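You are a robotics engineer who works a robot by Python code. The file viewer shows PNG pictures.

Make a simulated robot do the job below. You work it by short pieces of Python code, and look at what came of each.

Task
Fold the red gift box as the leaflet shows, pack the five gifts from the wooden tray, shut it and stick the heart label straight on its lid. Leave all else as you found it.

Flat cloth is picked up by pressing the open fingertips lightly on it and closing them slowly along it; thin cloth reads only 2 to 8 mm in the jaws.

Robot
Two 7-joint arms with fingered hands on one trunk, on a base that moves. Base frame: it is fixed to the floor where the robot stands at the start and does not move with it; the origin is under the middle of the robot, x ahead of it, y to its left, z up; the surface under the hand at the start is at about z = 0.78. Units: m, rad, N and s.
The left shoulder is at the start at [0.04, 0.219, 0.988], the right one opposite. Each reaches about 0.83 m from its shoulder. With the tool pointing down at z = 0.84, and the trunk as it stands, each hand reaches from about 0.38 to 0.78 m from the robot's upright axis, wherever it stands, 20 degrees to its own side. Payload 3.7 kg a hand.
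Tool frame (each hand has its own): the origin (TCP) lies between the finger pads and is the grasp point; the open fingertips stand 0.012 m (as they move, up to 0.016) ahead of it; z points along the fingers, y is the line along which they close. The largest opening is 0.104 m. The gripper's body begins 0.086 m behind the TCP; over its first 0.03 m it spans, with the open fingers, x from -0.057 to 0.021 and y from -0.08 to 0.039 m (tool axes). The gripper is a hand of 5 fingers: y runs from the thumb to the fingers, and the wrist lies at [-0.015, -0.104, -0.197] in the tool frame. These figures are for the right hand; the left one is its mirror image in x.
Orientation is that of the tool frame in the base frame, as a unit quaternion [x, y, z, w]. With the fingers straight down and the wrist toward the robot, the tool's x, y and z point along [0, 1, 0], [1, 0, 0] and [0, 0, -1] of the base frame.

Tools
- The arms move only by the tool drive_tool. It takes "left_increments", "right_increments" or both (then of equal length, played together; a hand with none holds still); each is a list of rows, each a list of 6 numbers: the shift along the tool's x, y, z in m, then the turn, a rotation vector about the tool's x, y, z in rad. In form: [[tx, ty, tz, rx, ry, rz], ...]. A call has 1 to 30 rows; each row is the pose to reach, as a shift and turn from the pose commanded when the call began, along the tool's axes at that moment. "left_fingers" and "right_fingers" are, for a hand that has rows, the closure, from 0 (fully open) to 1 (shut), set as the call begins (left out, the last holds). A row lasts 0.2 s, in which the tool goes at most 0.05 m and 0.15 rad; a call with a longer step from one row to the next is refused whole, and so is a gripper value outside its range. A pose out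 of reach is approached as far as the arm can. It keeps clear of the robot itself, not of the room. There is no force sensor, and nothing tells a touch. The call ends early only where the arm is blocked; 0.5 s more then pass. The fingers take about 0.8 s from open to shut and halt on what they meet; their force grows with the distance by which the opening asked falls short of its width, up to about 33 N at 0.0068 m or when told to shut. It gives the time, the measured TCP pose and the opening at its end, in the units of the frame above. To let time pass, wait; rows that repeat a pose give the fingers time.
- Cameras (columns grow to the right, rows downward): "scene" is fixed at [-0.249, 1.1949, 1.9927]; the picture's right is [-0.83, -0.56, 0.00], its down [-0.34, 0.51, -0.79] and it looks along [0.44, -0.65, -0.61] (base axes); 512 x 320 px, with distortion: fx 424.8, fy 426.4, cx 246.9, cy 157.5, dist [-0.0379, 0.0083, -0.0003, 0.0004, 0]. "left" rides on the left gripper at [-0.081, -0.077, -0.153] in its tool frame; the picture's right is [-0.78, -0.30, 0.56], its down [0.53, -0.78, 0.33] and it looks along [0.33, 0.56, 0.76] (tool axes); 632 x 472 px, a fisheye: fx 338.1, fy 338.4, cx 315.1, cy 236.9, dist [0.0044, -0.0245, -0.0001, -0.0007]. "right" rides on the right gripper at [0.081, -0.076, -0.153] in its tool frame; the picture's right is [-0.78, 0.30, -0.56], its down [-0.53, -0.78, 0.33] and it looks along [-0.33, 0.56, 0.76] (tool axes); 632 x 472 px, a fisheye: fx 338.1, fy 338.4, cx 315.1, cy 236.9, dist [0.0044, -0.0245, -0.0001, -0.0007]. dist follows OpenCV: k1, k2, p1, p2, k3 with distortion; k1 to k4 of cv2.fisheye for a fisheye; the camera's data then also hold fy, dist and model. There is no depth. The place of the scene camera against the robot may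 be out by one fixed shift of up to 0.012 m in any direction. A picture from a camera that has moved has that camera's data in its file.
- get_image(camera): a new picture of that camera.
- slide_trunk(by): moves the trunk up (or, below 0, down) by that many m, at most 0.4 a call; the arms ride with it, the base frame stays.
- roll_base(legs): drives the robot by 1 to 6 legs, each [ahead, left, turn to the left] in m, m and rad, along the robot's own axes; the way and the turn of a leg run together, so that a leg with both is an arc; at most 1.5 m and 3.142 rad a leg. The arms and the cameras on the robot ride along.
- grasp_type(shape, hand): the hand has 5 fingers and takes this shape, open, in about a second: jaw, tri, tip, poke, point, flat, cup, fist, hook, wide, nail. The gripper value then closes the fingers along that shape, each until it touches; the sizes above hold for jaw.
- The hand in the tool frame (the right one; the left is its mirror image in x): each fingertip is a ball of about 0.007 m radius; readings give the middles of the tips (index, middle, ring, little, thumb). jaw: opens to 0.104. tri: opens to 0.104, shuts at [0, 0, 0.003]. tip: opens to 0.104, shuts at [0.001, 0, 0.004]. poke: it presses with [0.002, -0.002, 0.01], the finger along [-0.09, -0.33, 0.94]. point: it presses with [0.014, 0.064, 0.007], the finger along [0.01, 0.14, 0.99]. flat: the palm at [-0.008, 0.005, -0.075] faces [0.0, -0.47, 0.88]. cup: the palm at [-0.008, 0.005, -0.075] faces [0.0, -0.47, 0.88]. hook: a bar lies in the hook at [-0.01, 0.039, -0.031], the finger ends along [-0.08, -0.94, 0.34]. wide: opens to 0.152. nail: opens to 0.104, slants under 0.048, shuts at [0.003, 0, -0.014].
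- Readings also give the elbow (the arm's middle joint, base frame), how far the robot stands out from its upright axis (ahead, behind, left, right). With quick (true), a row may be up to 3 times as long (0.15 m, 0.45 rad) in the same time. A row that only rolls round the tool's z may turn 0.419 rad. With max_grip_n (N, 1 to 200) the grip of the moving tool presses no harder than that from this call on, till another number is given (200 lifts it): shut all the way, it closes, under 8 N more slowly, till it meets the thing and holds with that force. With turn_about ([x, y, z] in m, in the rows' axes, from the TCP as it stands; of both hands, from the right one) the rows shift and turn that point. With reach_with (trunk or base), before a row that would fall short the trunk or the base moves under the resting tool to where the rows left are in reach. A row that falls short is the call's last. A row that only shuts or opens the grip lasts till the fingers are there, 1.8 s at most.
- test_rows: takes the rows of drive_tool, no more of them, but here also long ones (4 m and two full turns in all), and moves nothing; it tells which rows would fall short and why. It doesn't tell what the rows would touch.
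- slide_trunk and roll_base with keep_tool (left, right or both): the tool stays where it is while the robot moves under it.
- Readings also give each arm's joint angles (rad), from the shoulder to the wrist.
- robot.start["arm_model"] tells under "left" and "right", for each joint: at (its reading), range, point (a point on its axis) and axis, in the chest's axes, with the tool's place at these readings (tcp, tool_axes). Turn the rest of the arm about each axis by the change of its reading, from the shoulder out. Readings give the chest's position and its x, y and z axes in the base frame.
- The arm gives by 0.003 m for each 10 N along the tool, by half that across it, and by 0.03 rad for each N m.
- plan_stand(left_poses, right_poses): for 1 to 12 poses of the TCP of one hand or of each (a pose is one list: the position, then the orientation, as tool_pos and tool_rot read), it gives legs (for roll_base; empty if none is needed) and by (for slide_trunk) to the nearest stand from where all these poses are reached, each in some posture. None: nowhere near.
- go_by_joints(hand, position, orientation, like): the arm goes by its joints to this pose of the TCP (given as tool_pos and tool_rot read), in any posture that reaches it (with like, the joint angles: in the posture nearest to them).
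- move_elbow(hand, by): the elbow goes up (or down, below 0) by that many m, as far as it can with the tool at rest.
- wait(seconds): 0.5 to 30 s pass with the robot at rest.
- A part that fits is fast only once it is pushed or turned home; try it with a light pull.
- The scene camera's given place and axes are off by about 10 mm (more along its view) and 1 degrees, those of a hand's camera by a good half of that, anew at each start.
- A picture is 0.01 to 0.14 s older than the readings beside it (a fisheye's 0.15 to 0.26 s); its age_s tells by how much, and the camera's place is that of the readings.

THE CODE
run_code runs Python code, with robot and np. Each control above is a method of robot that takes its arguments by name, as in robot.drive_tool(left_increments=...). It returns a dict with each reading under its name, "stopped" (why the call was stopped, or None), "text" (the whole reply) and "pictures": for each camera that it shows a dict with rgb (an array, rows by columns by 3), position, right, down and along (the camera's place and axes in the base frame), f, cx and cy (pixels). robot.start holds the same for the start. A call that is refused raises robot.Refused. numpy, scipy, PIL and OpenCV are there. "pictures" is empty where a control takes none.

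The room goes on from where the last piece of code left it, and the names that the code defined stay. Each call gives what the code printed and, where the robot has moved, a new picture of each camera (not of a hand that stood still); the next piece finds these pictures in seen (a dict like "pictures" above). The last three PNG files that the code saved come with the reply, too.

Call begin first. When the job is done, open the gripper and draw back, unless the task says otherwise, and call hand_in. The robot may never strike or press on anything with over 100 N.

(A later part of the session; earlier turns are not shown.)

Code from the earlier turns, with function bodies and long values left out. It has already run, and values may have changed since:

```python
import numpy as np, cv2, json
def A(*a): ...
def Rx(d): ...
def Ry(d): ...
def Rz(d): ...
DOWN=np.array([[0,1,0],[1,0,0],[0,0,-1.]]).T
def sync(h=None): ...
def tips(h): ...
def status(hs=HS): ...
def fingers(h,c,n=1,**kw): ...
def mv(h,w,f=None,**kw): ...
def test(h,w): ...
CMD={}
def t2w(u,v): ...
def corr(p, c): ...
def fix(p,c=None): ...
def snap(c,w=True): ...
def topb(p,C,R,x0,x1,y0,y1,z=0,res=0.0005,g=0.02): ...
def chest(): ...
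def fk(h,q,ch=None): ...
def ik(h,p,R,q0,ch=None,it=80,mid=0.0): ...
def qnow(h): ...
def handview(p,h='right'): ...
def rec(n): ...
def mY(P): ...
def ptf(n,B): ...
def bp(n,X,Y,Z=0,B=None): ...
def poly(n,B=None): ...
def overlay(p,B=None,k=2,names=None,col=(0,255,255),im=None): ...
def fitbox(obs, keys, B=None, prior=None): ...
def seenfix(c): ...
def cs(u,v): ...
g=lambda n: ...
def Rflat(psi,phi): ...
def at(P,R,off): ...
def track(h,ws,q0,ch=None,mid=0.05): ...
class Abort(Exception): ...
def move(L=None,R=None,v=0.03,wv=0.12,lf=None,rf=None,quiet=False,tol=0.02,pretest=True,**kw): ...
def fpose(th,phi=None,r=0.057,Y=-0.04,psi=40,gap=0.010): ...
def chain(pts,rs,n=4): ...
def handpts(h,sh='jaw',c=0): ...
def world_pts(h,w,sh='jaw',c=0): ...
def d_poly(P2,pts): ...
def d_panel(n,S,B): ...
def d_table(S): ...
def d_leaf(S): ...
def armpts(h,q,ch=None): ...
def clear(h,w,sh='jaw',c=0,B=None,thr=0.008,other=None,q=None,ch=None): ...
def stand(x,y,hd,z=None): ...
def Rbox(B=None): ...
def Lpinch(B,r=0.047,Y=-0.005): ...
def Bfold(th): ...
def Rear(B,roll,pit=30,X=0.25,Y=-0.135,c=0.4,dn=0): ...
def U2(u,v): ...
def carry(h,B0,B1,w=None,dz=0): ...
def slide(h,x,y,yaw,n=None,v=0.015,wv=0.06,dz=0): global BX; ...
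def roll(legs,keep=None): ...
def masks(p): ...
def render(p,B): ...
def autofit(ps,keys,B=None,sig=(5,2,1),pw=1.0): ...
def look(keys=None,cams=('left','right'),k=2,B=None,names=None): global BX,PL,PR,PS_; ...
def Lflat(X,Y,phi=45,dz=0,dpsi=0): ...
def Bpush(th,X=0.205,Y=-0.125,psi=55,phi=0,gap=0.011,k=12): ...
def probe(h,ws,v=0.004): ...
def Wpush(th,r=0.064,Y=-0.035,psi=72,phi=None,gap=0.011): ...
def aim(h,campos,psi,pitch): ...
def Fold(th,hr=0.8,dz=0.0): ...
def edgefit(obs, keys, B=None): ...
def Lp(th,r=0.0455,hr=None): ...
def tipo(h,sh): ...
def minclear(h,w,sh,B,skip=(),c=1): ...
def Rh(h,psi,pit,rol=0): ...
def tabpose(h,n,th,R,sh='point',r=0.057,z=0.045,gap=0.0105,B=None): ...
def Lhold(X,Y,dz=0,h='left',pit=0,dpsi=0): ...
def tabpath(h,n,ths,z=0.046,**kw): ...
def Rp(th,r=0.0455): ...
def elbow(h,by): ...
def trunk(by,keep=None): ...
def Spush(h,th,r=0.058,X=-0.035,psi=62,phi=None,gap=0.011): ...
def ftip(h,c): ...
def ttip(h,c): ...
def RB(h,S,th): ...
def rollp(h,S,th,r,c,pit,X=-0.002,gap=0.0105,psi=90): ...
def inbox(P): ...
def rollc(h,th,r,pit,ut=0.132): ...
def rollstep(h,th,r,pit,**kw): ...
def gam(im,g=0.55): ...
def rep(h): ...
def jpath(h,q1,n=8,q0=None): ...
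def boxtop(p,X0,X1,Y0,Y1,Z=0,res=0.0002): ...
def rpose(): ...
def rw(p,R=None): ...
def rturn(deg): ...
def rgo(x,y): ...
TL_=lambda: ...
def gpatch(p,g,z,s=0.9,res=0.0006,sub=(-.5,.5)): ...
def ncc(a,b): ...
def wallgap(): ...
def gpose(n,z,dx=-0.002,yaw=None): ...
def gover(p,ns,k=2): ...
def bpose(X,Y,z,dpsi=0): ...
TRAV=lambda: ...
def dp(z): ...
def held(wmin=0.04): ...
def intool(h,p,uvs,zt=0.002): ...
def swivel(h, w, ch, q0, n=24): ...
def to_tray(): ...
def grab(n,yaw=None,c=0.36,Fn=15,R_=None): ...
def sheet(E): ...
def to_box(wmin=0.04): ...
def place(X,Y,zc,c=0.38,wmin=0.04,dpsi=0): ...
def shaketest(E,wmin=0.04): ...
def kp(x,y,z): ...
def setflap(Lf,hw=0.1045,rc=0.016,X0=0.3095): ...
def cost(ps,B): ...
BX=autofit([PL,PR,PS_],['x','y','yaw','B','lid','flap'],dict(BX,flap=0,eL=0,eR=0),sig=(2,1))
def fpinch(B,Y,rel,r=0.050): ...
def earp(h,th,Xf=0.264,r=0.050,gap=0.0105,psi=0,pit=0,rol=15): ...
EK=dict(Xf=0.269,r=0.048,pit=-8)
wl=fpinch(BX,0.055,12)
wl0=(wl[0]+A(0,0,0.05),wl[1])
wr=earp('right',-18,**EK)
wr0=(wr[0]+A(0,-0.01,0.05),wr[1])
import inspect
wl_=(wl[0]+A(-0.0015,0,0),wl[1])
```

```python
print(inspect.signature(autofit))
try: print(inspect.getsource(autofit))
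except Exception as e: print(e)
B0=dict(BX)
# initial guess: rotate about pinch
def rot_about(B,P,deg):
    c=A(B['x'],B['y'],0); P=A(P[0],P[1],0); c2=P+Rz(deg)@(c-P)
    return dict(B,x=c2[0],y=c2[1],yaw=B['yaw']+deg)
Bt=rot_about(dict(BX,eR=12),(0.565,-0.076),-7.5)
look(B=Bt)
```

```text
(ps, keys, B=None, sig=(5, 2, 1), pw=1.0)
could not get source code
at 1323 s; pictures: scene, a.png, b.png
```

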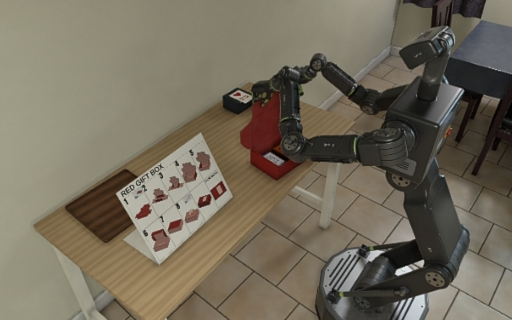

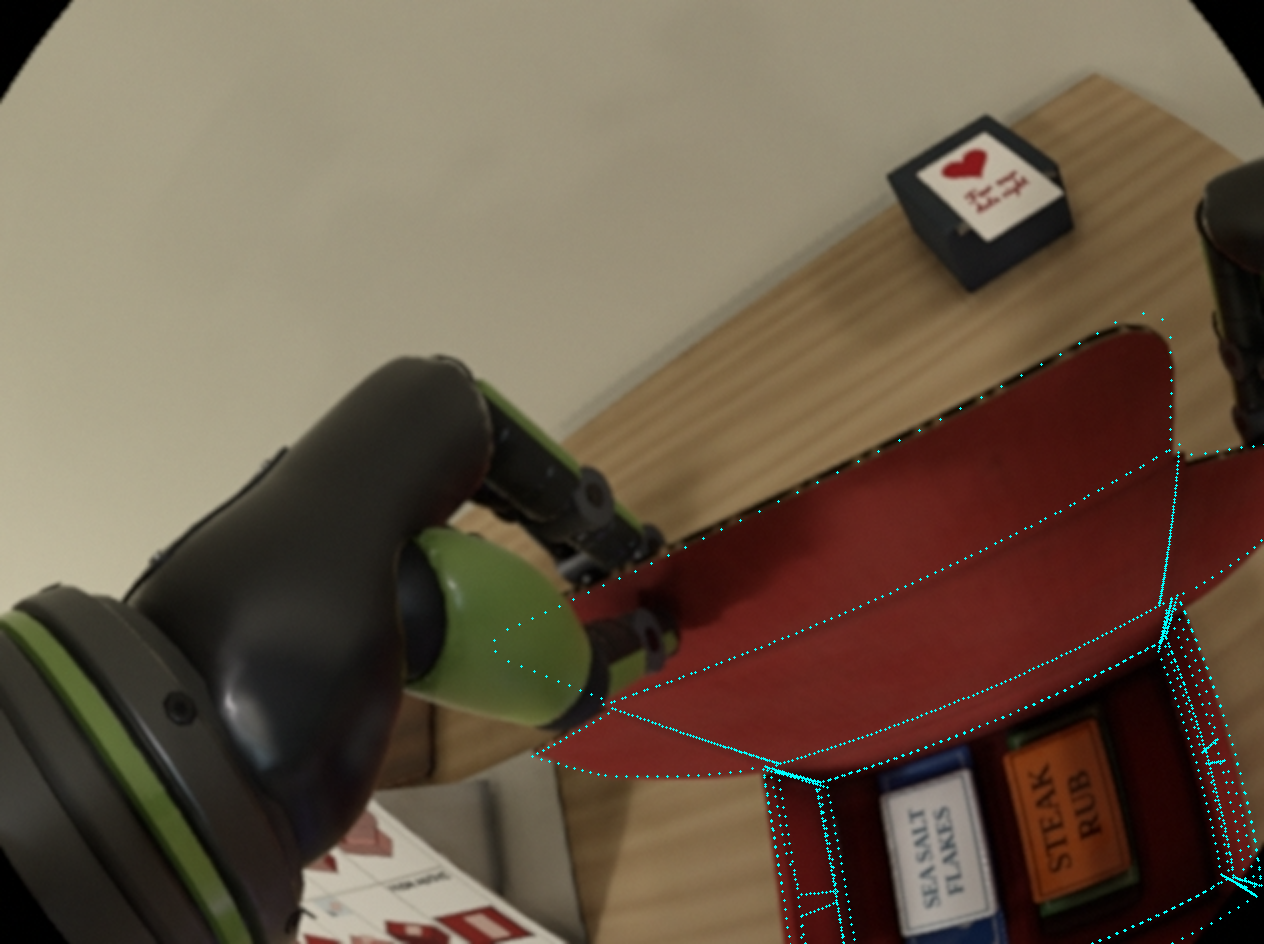

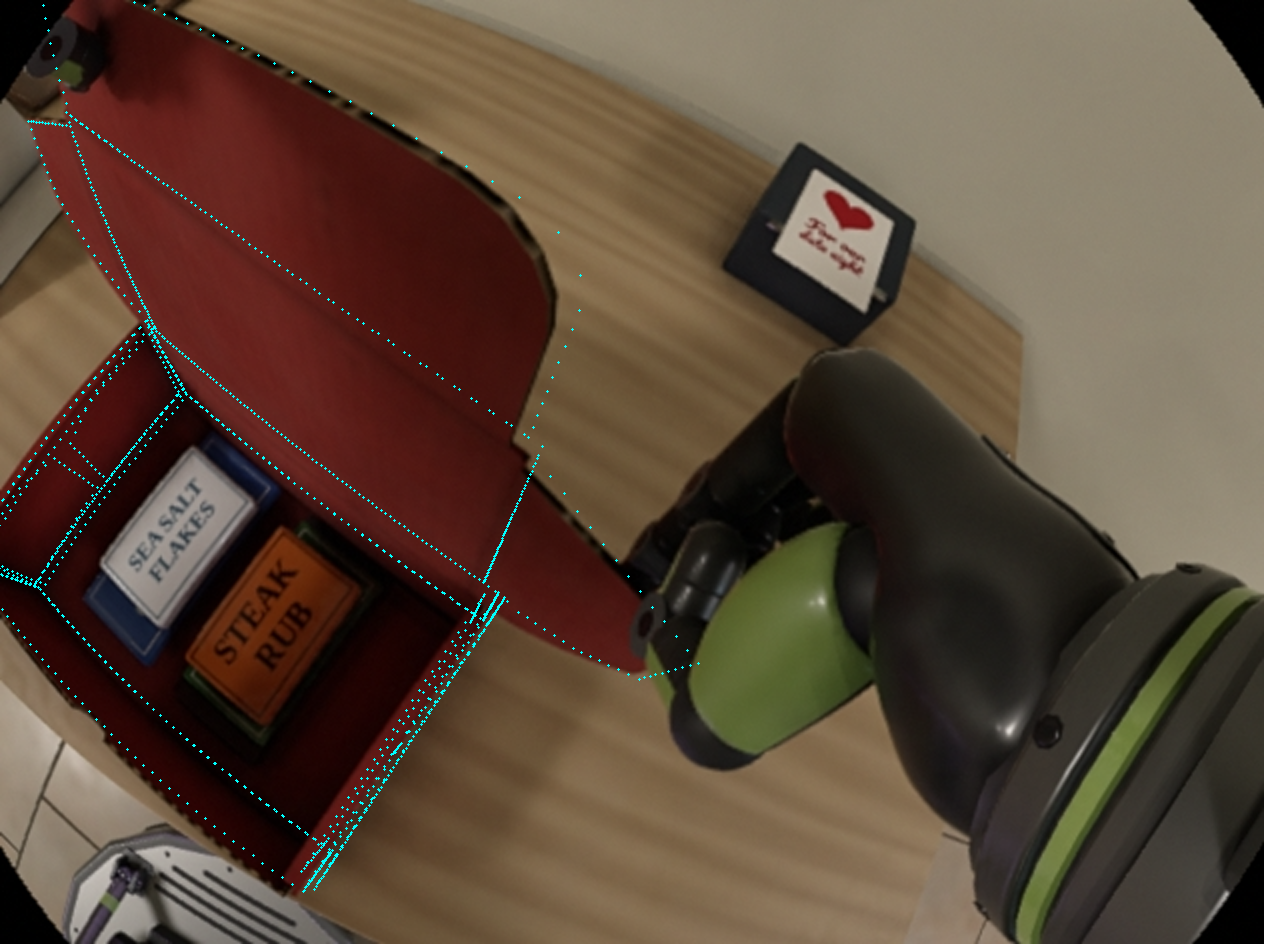

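```python
import dis
BX.update(Bt)
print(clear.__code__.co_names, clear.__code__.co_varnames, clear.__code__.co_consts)
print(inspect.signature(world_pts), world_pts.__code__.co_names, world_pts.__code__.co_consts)
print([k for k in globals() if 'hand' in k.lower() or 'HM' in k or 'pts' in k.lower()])
p,R=CMD['right']
mv('right',[(p+A(0.02,-0.003,0),R),(p+A(0.025,-0.03,0.03),R)],v=0.01)
fingers('left',0.72,n=3)
look(keys=['x','y','yaw','lid','eR','flap'])
print(BX)
```

```text
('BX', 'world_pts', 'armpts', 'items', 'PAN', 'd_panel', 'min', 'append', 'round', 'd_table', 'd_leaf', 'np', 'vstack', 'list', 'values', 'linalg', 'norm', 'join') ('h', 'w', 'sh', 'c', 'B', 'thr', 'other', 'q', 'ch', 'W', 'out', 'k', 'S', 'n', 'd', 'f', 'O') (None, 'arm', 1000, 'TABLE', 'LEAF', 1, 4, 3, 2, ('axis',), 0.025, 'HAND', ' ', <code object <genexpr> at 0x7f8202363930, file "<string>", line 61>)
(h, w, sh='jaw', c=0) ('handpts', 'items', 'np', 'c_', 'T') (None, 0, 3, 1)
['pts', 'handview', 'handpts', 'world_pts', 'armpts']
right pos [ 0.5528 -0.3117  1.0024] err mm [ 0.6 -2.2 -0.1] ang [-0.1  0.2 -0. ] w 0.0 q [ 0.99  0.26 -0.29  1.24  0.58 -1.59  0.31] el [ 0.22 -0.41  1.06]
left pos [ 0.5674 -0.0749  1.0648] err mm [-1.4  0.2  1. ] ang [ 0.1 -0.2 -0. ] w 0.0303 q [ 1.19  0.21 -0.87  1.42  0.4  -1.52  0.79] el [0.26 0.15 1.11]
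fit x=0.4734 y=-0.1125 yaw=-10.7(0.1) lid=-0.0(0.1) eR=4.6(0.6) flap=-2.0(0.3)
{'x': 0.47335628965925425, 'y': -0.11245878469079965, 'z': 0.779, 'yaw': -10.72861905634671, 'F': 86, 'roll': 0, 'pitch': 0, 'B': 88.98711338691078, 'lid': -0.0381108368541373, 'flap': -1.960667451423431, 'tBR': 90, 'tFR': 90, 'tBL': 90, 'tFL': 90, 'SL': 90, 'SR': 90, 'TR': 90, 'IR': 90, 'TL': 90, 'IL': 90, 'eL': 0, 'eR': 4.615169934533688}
at 1327 s; pictures: scene, right, left, a.png, b.png
```

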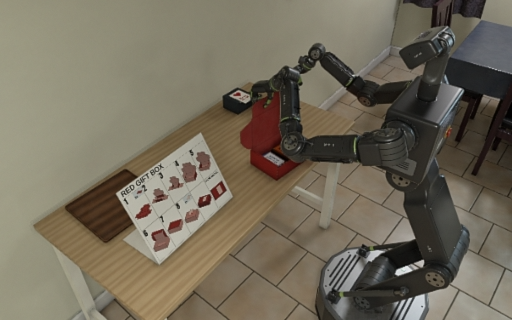

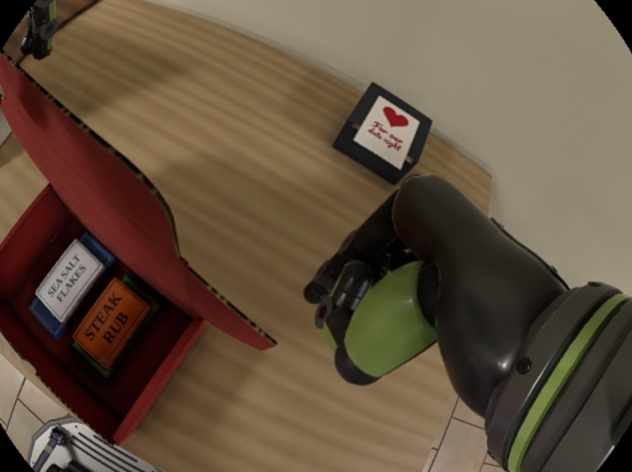

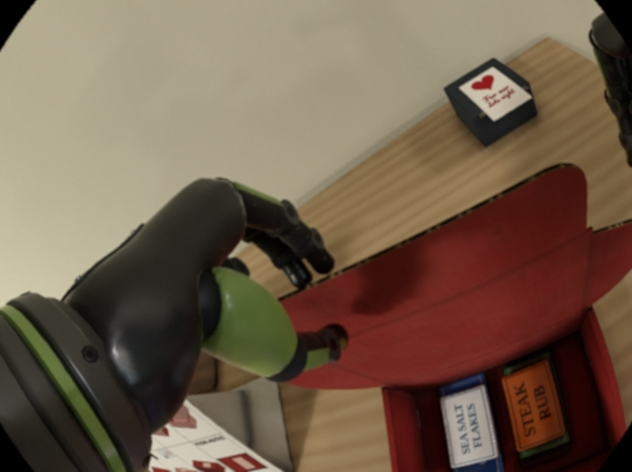

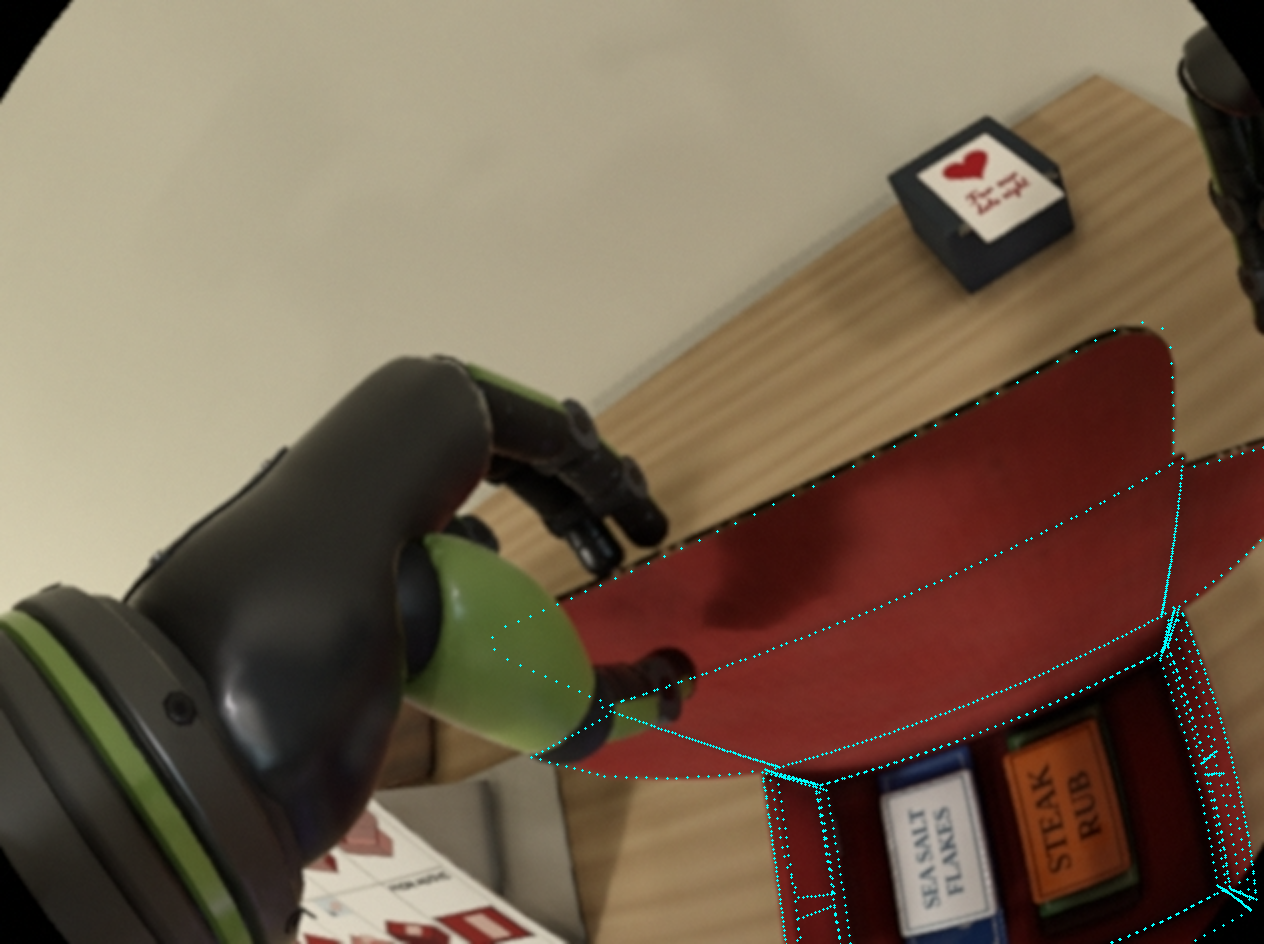

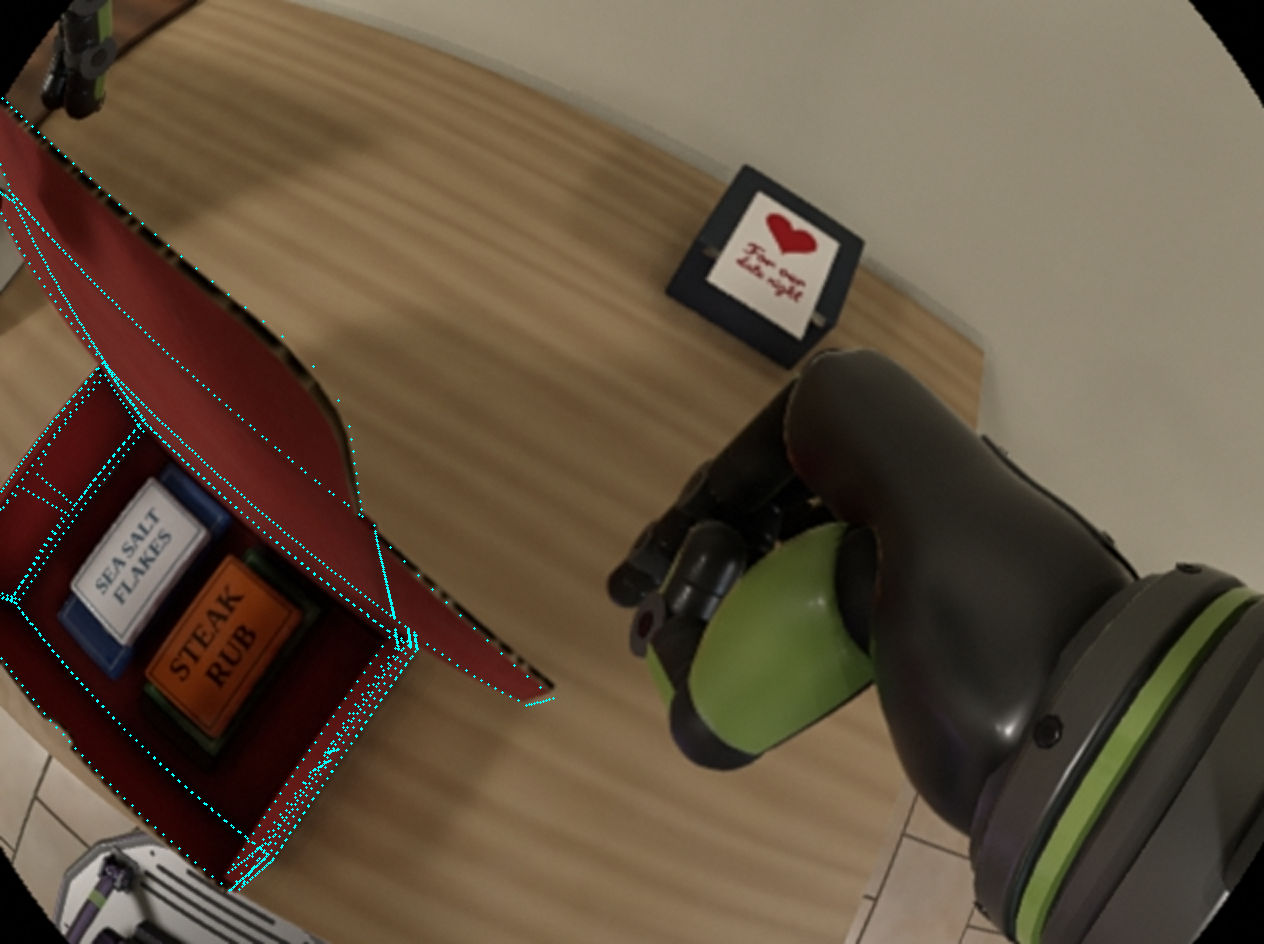

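```python
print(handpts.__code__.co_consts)
def pinch2(B,Y,rel,r,rol=0):
    a=B['B']+B['lid']+B['flap']-90
    return at(bp('flap',0.3095+r,Y,-0.001,B),Rz(B['yaw'])@Ry(-(a+rel))@Rx(rol)@DOWN,(0,0,0.004))
def hh(wl,shl,cl,wr,shr,cr):
    a=np.vstack(list(world_pts('left',wl,shl,cl).values())); b=np.vstack(list(world_pts('right',wr,shr,cr).values()))
    d=np.linalg.norm(a[:,None,:3]-b[None,:,:3],axis=2)-a[:,None,3]-b[None,:,3]
    return d.min()
for Y in (-0.04,-0.06,-0.075):
  for rolL in (0,-15):
    wl=pinch2(BX,Y,10,0.035,rolL)
    print('Y',Y,'rolL',rolL,np.round(wl[0],3),np.round(wl[1][:,2],2),clear('left',wl,'tri',0.97,thr=0.005))
    for rol in (15,30,45):
        ds=[hh(wl,'tri',0.97,earp('right',th,Xf=0.262,r=0.05,pit=-8,rol=rol),'poke',0) for th in (0,50,105)]
        print('    rol',rol,np.round(ds,3))
for rol in (30,45):
  for pit in (-8,-18):
    print(rol,pit,[clear('right',earp('right',th,Xf=0.262,r=0.05,pit=pit,rol=rol),'poke',0,B=dict(BX,eR=th),thr=0.005) for th in (0,30,60,105)])
```

```text
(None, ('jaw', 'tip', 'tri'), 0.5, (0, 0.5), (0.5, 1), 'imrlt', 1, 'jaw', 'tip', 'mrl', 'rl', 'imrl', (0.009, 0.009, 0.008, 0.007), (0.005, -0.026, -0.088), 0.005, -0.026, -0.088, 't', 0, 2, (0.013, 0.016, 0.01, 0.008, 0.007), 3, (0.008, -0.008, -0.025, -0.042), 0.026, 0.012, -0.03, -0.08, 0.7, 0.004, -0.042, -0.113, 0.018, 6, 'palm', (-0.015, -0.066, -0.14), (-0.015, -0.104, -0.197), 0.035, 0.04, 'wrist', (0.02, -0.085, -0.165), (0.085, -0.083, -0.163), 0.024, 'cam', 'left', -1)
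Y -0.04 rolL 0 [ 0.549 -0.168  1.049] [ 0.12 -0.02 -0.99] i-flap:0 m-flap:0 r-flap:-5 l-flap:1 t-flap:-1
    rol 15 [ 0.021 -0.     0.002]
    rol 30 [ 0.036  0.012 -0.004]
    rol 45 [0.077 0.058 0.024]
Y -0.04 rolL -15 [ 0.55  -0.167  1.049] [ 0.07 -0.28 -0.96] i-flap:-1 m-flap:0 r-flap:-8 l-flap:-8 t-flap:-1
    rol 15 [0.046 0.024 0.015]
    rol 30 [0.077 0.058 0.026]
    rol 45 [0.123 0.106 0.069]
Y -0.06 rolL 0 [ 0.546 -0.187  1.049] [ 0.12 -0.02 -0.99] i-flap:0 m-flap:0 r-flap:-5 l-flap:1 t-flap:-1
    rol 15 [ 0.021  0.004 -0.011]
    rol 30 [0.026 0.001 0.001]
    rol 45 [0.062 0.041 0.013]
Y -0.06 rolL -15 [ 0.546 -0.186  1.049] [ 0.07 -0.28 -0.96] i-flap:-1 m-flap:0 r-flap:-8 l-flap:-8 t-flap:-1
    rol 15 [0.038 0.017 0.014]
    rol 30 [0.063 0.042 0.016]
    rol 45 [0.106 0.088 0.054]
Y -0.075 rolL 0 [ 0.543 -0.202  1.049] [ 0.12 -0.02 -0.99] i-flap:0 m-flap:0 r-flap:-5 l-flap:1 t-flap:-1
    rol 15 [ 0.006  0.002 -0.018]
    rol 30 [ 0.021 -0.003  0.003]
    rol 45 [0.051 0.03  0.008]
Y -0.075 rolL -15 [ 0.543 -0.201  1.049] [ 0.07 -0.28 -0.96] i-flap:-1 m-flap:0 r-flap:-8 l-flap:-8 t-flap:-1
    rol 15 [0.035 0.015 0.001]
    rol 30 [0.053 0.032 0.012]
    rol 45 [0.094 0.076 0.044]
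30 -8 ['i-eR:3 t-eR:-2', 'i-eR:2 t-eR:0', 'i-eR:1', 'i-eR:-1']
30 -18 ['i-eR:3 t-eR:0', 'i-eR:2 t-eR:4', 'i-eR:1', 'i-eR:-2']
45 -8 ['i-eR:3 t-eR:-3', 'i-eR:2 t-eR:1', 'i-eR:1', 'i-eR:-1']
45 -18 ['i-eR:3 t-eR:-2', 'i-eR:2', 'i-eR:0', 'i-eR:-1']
at 1327 s; pictures: none, as the robot has not moved
```

```python
wl=pinch2(BX,-0.07,10,0.049,-15)
print(clear('left',wl,'tri',0.97,thr=0.008), test('left',[wl]))
import itertools
for psi,pit,rol,Xf in itertools.product((0,-20,20),(-15,-28),(35,),(0.268,)):
    K=dict(Xf=Xf,r=0.05,pit=pit,rol=rol,psi=psi)
    ws=[earp('right',th,**K) for th in (-10,30,60,105)]
    print(K,[clear('right',w,'poke',0,B=dict(BX,eR=max(th,4)),thr=0.006) for w,th in zip(ws,(-10,30,60,105))],np.round([hh(wl,'tri',0.97,w,'poke',0) for w in ws],3),test('right',ws))
```

```text
i-flap:-1 m-flap:0 r-flap:1 l-flap:3 t-flap:-1 every row is in reach
left fingertips at the last pose, as now bent (base frame): [[0.563, -0.209, 1.065], [0.567, -0.192, 1.061], [0.539, -0.156, 1.11], [0.54, -0.143, 1.113], [0.522, -0.192, 1.058]]
{'Xf': 0.268, 'r': 0.05, 'pit': -15, 'rol': 35, 'psi': 0} ['', 'i-eR:2', 'i-eR:1', 'i-eR:-1'] [0.087 0.069 0.051 0.026] every row is in reach
right fingertips at the last pose, as now bent (base frame): [[0.484, -0.225, 0.97], [0.486, -0.263, 1.004], [0.482, -0.281, 1.002], [0.479, -0.294, 1.001], [0.489, -0.247, 1.008]]
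{'Xf': 0.268, 'r': 0.05, 'pit': -28, 'rol': 35, 'psi': 0} ['', 'i-eR:1', 'i-eR:0', 'i-lid:4 i-eR:-3 m-eR:4'] [0.1   0.092 0.069 0.042] every row is in reach
right fingertips at the last pose, as now bent (base frame): [[0.484, -0.225, 0.97], [0.497, -0.263, 1.001], [0.495, -0.281, 0.999], [0.494, -0.295, 0.998], [0.498, -0.247, 1.005]]
{'Xf': 0.268, 'r': 0.05, 'pit': -15, 'rol': 35, 'psi': -20} ['t-eR:5', 'i-eR:3 t-eR:5', 'i-eR:1', 'i-eR:0'] [0.072 0.055 0.039 0.019] every row is in reach
right fingertips at the last pose, as now bent (base frame): [[0.484, -0.225, 0.97], [0.473, -0.262, 1.004], [0.463, -0.277, 1.002], [0.456, -0.289, 1.001], [0.481, -0.248, 1.008]]
{'Xf': 0.268, 'r': 0.05, 'pit': -28, 'rol': 35, 'psi': -20} ['', 'i-eR:2', 'i-eR:1', 'i-eR:-1'] [0.097 0.083 0.061 0.034] every row is in reach
right fingertips at the last pose, as now bent (base frame): [[0.484, -0.225, 0.97], [0.483, -0.265, 1.001], [0.475, -0.281, 0.999], [0.469, -0.294, 0.998], [0.49, -0.251, 1.005]]
{'Xf': 0.268, 'r': 0.05, 'pit': -15, 'rol': 35, 'psi': 20} ['', 'i-eR:1', 'i-eR:0', 'i-lid:-1 i-flap:2 i-eR:-8 m-lid:0 m-eR:-5'] [0.097 0.083 0.063 0.035] every row is in reach
right fingertips at the last pose, as now bent (base frame): [[0.484, -0.225, 0.97], [0.499, -0.26, 1.004], [0.501, -0.278, 1.002], [0.503, -0.292, 1.001], [0.496, -0.244, 1.008]]
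{'Xf': 0.268, 'r': 0.05, 'pit': -28, 'rol': 35, 'psi': 20} ['', 'i-eR:1', 'i-eR:0', 'i-lid:-10 i-flap:-3 i-eR:-9 m-lid:-8 m-eR:-9 palm-flap:4'] [0.098 0.085 0.065 0.032] right hand would fall short: row 1 (row 1: the arm is stretched; short by 0.006 m and 0.087 rad; another posture of the arm reaches the last pose; with reach_with the robot looks for a place from which the rows are in reach)
right fingertips at the last pose, as now bent (base frame): [[0.484, -0.224, 0.97], [0.51, -0.256, 1.001], [0.514, -0.274, 0.999], [0.517, -0.287, 0.998], [0.505, -0.241, 1.005]]
at 1327 s; pictures: scene
```

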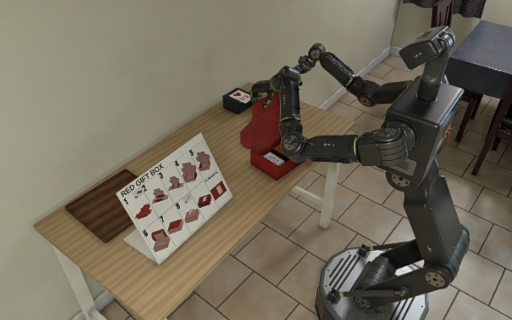

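```python
EK=dict(Xf=0.267,r=0.052,pit=-20,rol=35,psi=0)
wl=pinch2(BX,-0.072,10,0.052,-15)
wr=earp('right',-12,**EK)
p,R=CMD['left']
mv('right',[(wr[0]+A(0.005,-0.03,0.04),wr[1])],v=0.02)
mv('left',[(p+A(0,0,0.045),R),(wl[0]+A(0,0,0.045),wl[1])],f=0.65,v=0.025)
move(L=[wl],R=[wr],v=0.012)
fingers('left',1.0,n=3,max_grip_n=22)
robot.wait(seconds=0.5)
print(tips('left'))
look(keys=['x','y','yaw','lid','eR','flap'])
```

```text
right pos [ 0.5518 -0.3217  1.0097] err mm [ 0.9 -1.4  1.2] ang [0.2 0.  0.5] w 0.0 q [ 1.03  0.27 -0.09  0.99  0.8  -1.61  0.3 ] el [ 0.22 -0.42  1.07]
left pos [ 0.5443 -0.1986  1.1123] err mm [-0.3 -0.4  1.6] ang [ 0.3 -0.1  0.1] w 0.0361 q [ 1.26 -0.   -0.77  1.27  0.57 -1.44  0.77] el [0.27 0.09 1.13]
left pos [ 0.5441 -0.1979  1.0679] err mm [-0.5  0.3  2.2] ang [ 0.3 -0.1  0.1] w 0.0361 q [ 1.17  0.01 -0.8   1.3   0.53 -1.38  0.78] el [0.27 0.09 1.1 ]
right pos [ 0.5464 -0.291   0.9684] err mm [ 0.5 -0.7 -0.1] ang [-0.   0.1  0.3] w 0.0 q [ 0.94  0.22 -0.11  1.05  0.78 -1.55  0.32] el [ 0.21 -0.4   1.04]
left pos [ 0.5444 -0.1982  1.0674] err mm [-0.2 -0.   1.7] ang [ 0.3 -0.1  0.1] w 0.0 q [ 1.17  0.01 -0.8   1.3   0.53 -1.38  0.78] el [0.27 0.09 1.1 ]
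[[ 0.5486 -0.2054  1.0657]
 [ 0.5509 -0.1932  1.0627]
 [ 0.539  -0.1569  1.1236]
 [ 0.5414 -0.1437  1.1245]
 [ 0.5377 -0.1975  1.0649]]
fit x=0.4735 y=-0.1130 yaw=-10.5(0.1) lid=-0.4(0.2) eR=3.2(0.8) flap=1.5(0.5)
at 1336 s; pictures: scene, right, left, a.png, b.png
```

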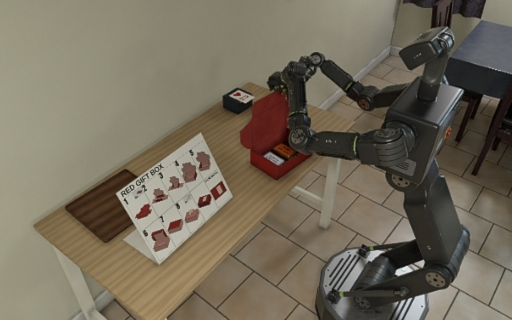

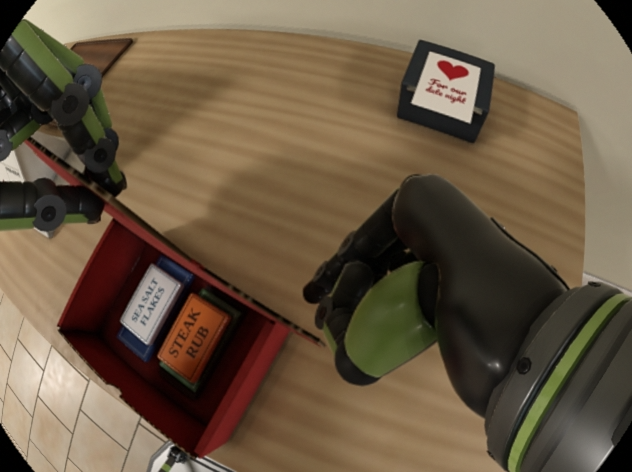

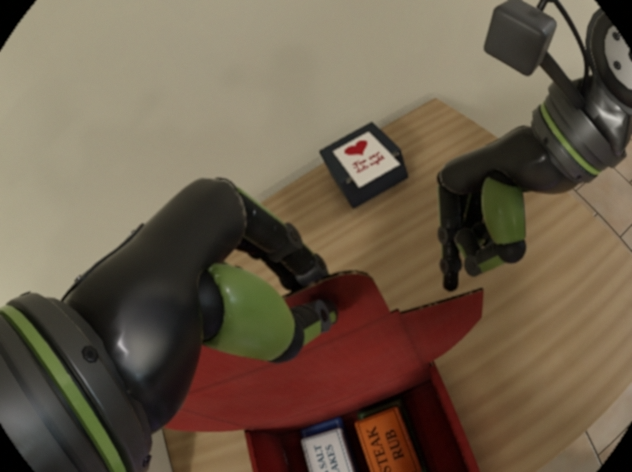

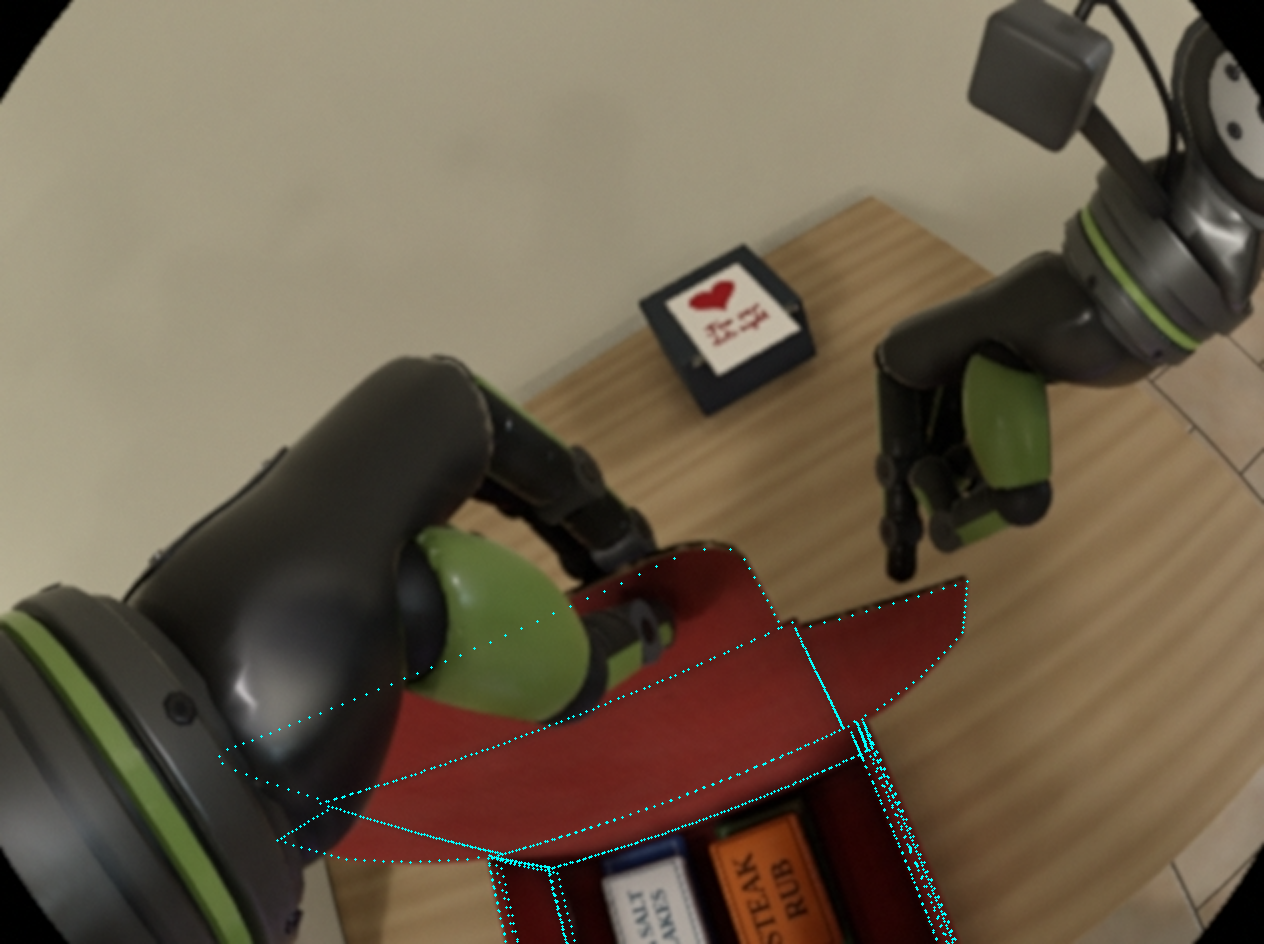

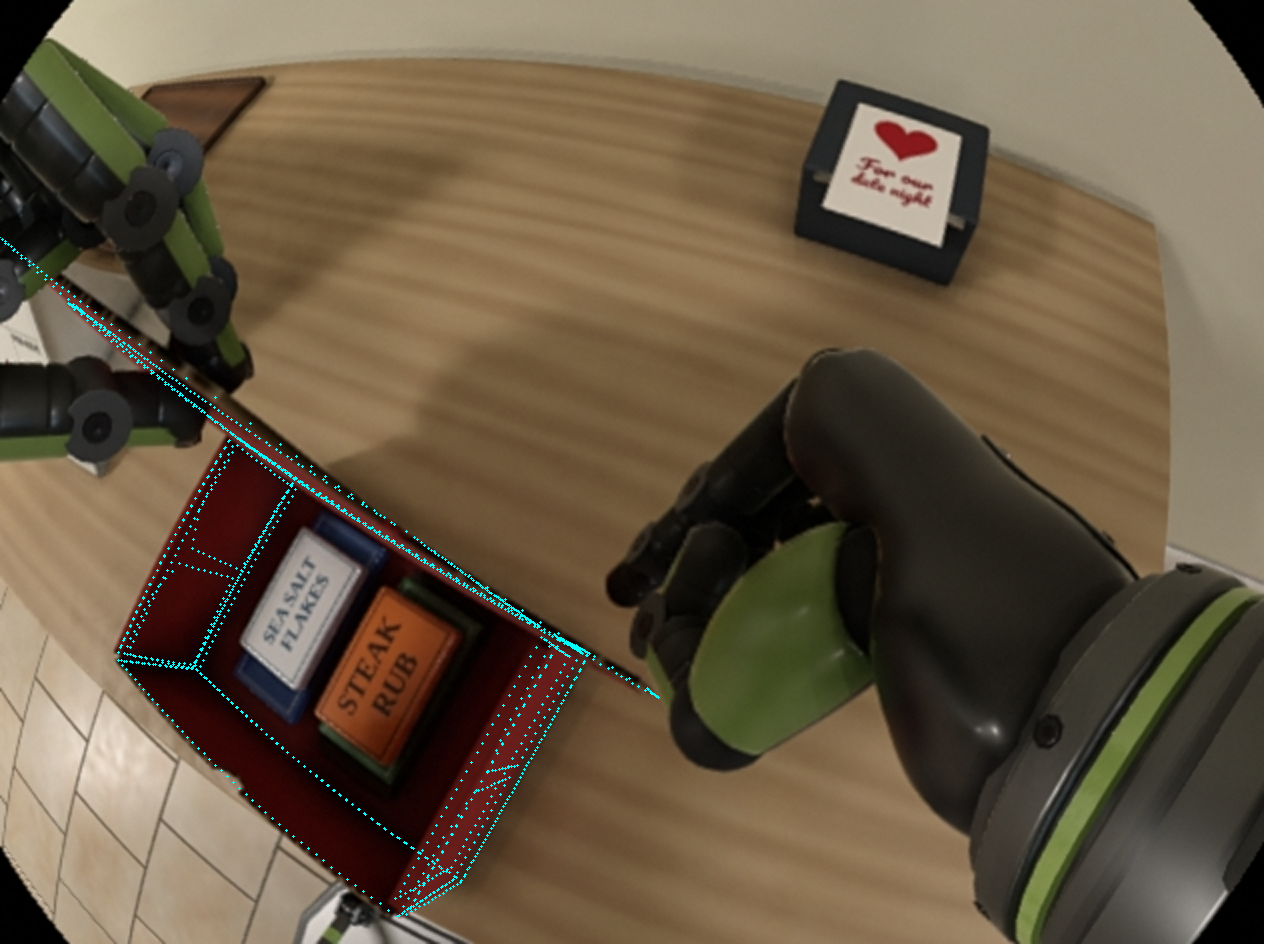

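```python
BX['flap']=0;BX['lid']=0
move(R=[earp('right',th,**EK) for th in range(-5,46,5)],v=0.006)
BX['eR']=35
look(keys=['x','y','yaw','lid','eR','flap'])
```

```text
right pos [ 0.4987 -0.2803  0.9699] err mm [ 0.6 -3.3  0.5] ang [-0.   0.1 -0. ] w 0.0 q [ 0.78  0.24 -0.09  1.36  0.78 -1.65  0.45] el [ 0.18 -0.41  1.01]
fit x=0.4750 y=-0.0976 yaw=-19.8(0.1) lid=-2.5(0.1) eR=10.3(0.7) flap=-6.8(0.4)
at 1339 s; pictures: scene, right, a.png, b.png
```

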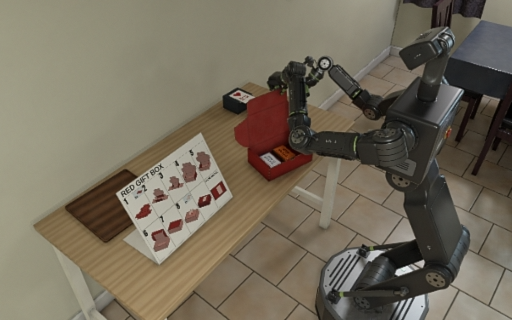

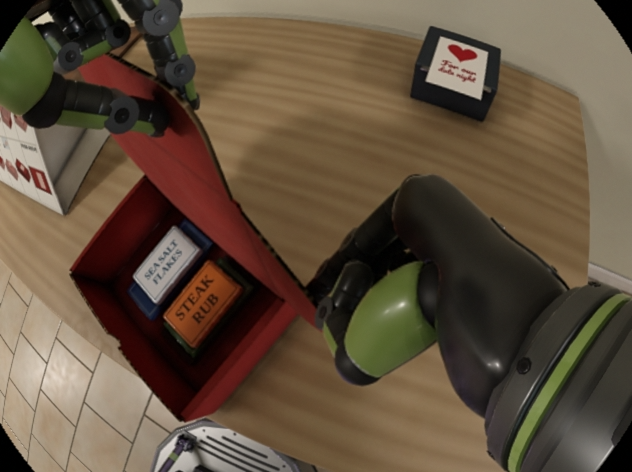

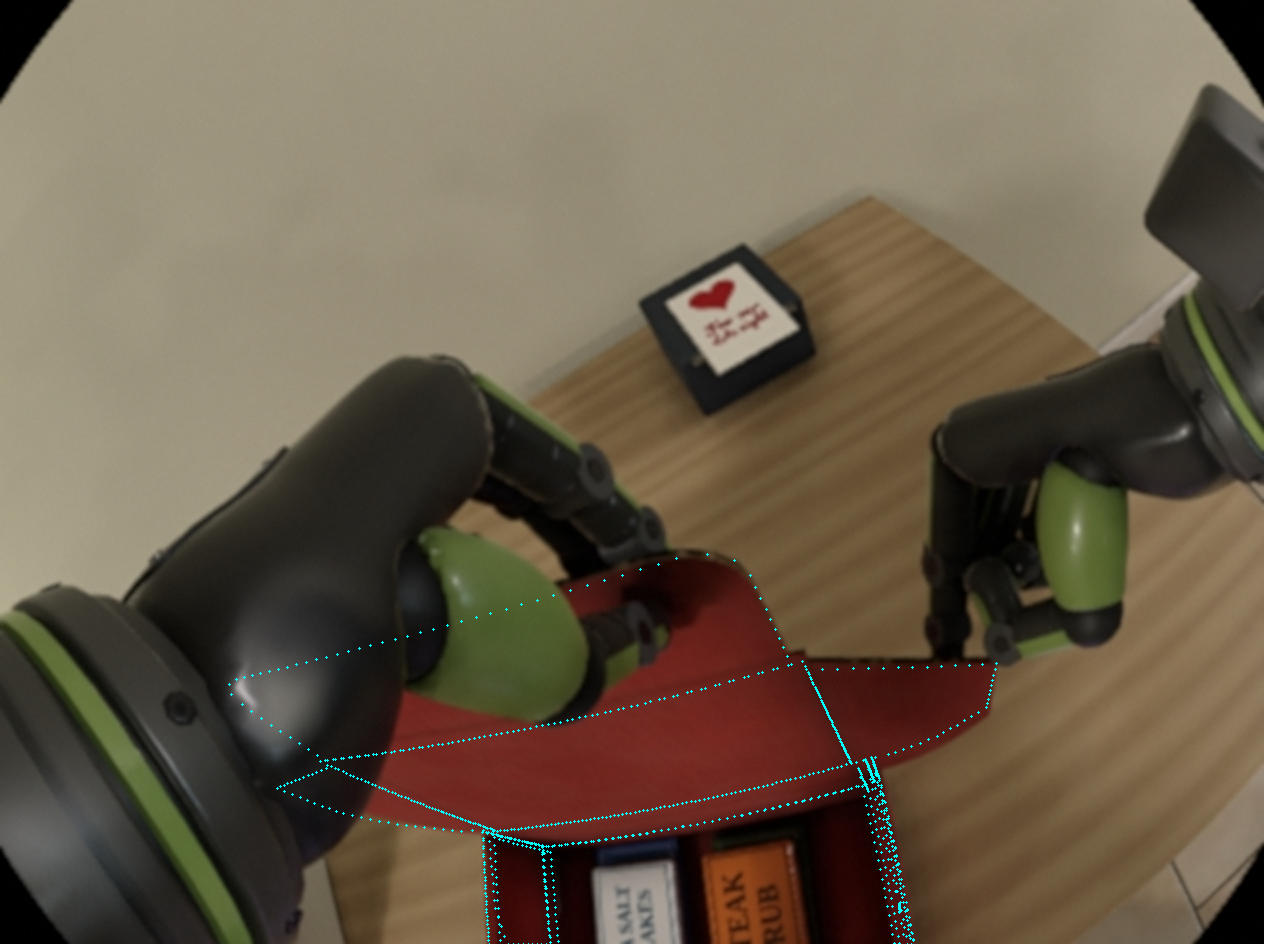

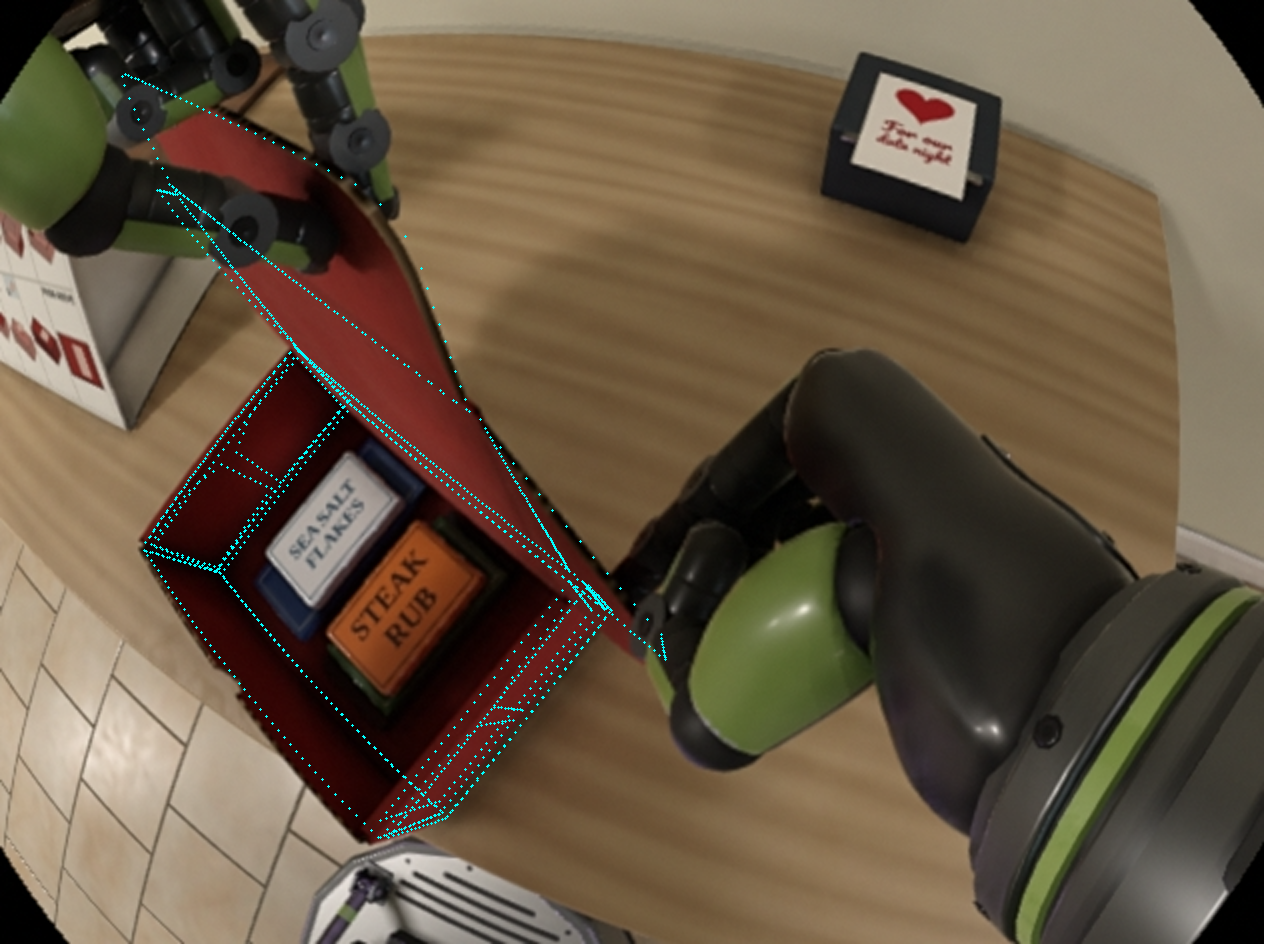

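```python
Bs=dict(BX)
look(keys=['x','y','z','yaw','roll','pitch','lid','eR','flap'],cams=('left','right','scene'))
print(tips('left'),tips('right'))
```

```text
fit x=0.4699 y=-0.0966 z=0.7818 yaw=-21.2(0.1) roll=-0.7(0.1) pitch=2.2(0.2) lid=-2.3(0.1) eR=9.5(0.9) flap=-3.1(0.5)
[[ 0.5458 -0.2095  1.0669]
 [ 0.5507 -0.1915  1.0621]
 [ 0.5412 -0.1549  1.1254]
 [ 0.5424 -0.1431  1.1262]
 [ 0.5375 -0.1958  1.064 ]] [[ 0.4984 -0.2765  0.9687]
 [ 0.5053 -0.3155  1.0023]
 [ 0.5013 -0.333   1.0004]
 [ 0.4997 -0.3462  0.9983]
 [ 0.5063 -0.2994  1.0057]]
at 1340 s; pictures: scene, a.png, b.png, c.png
```

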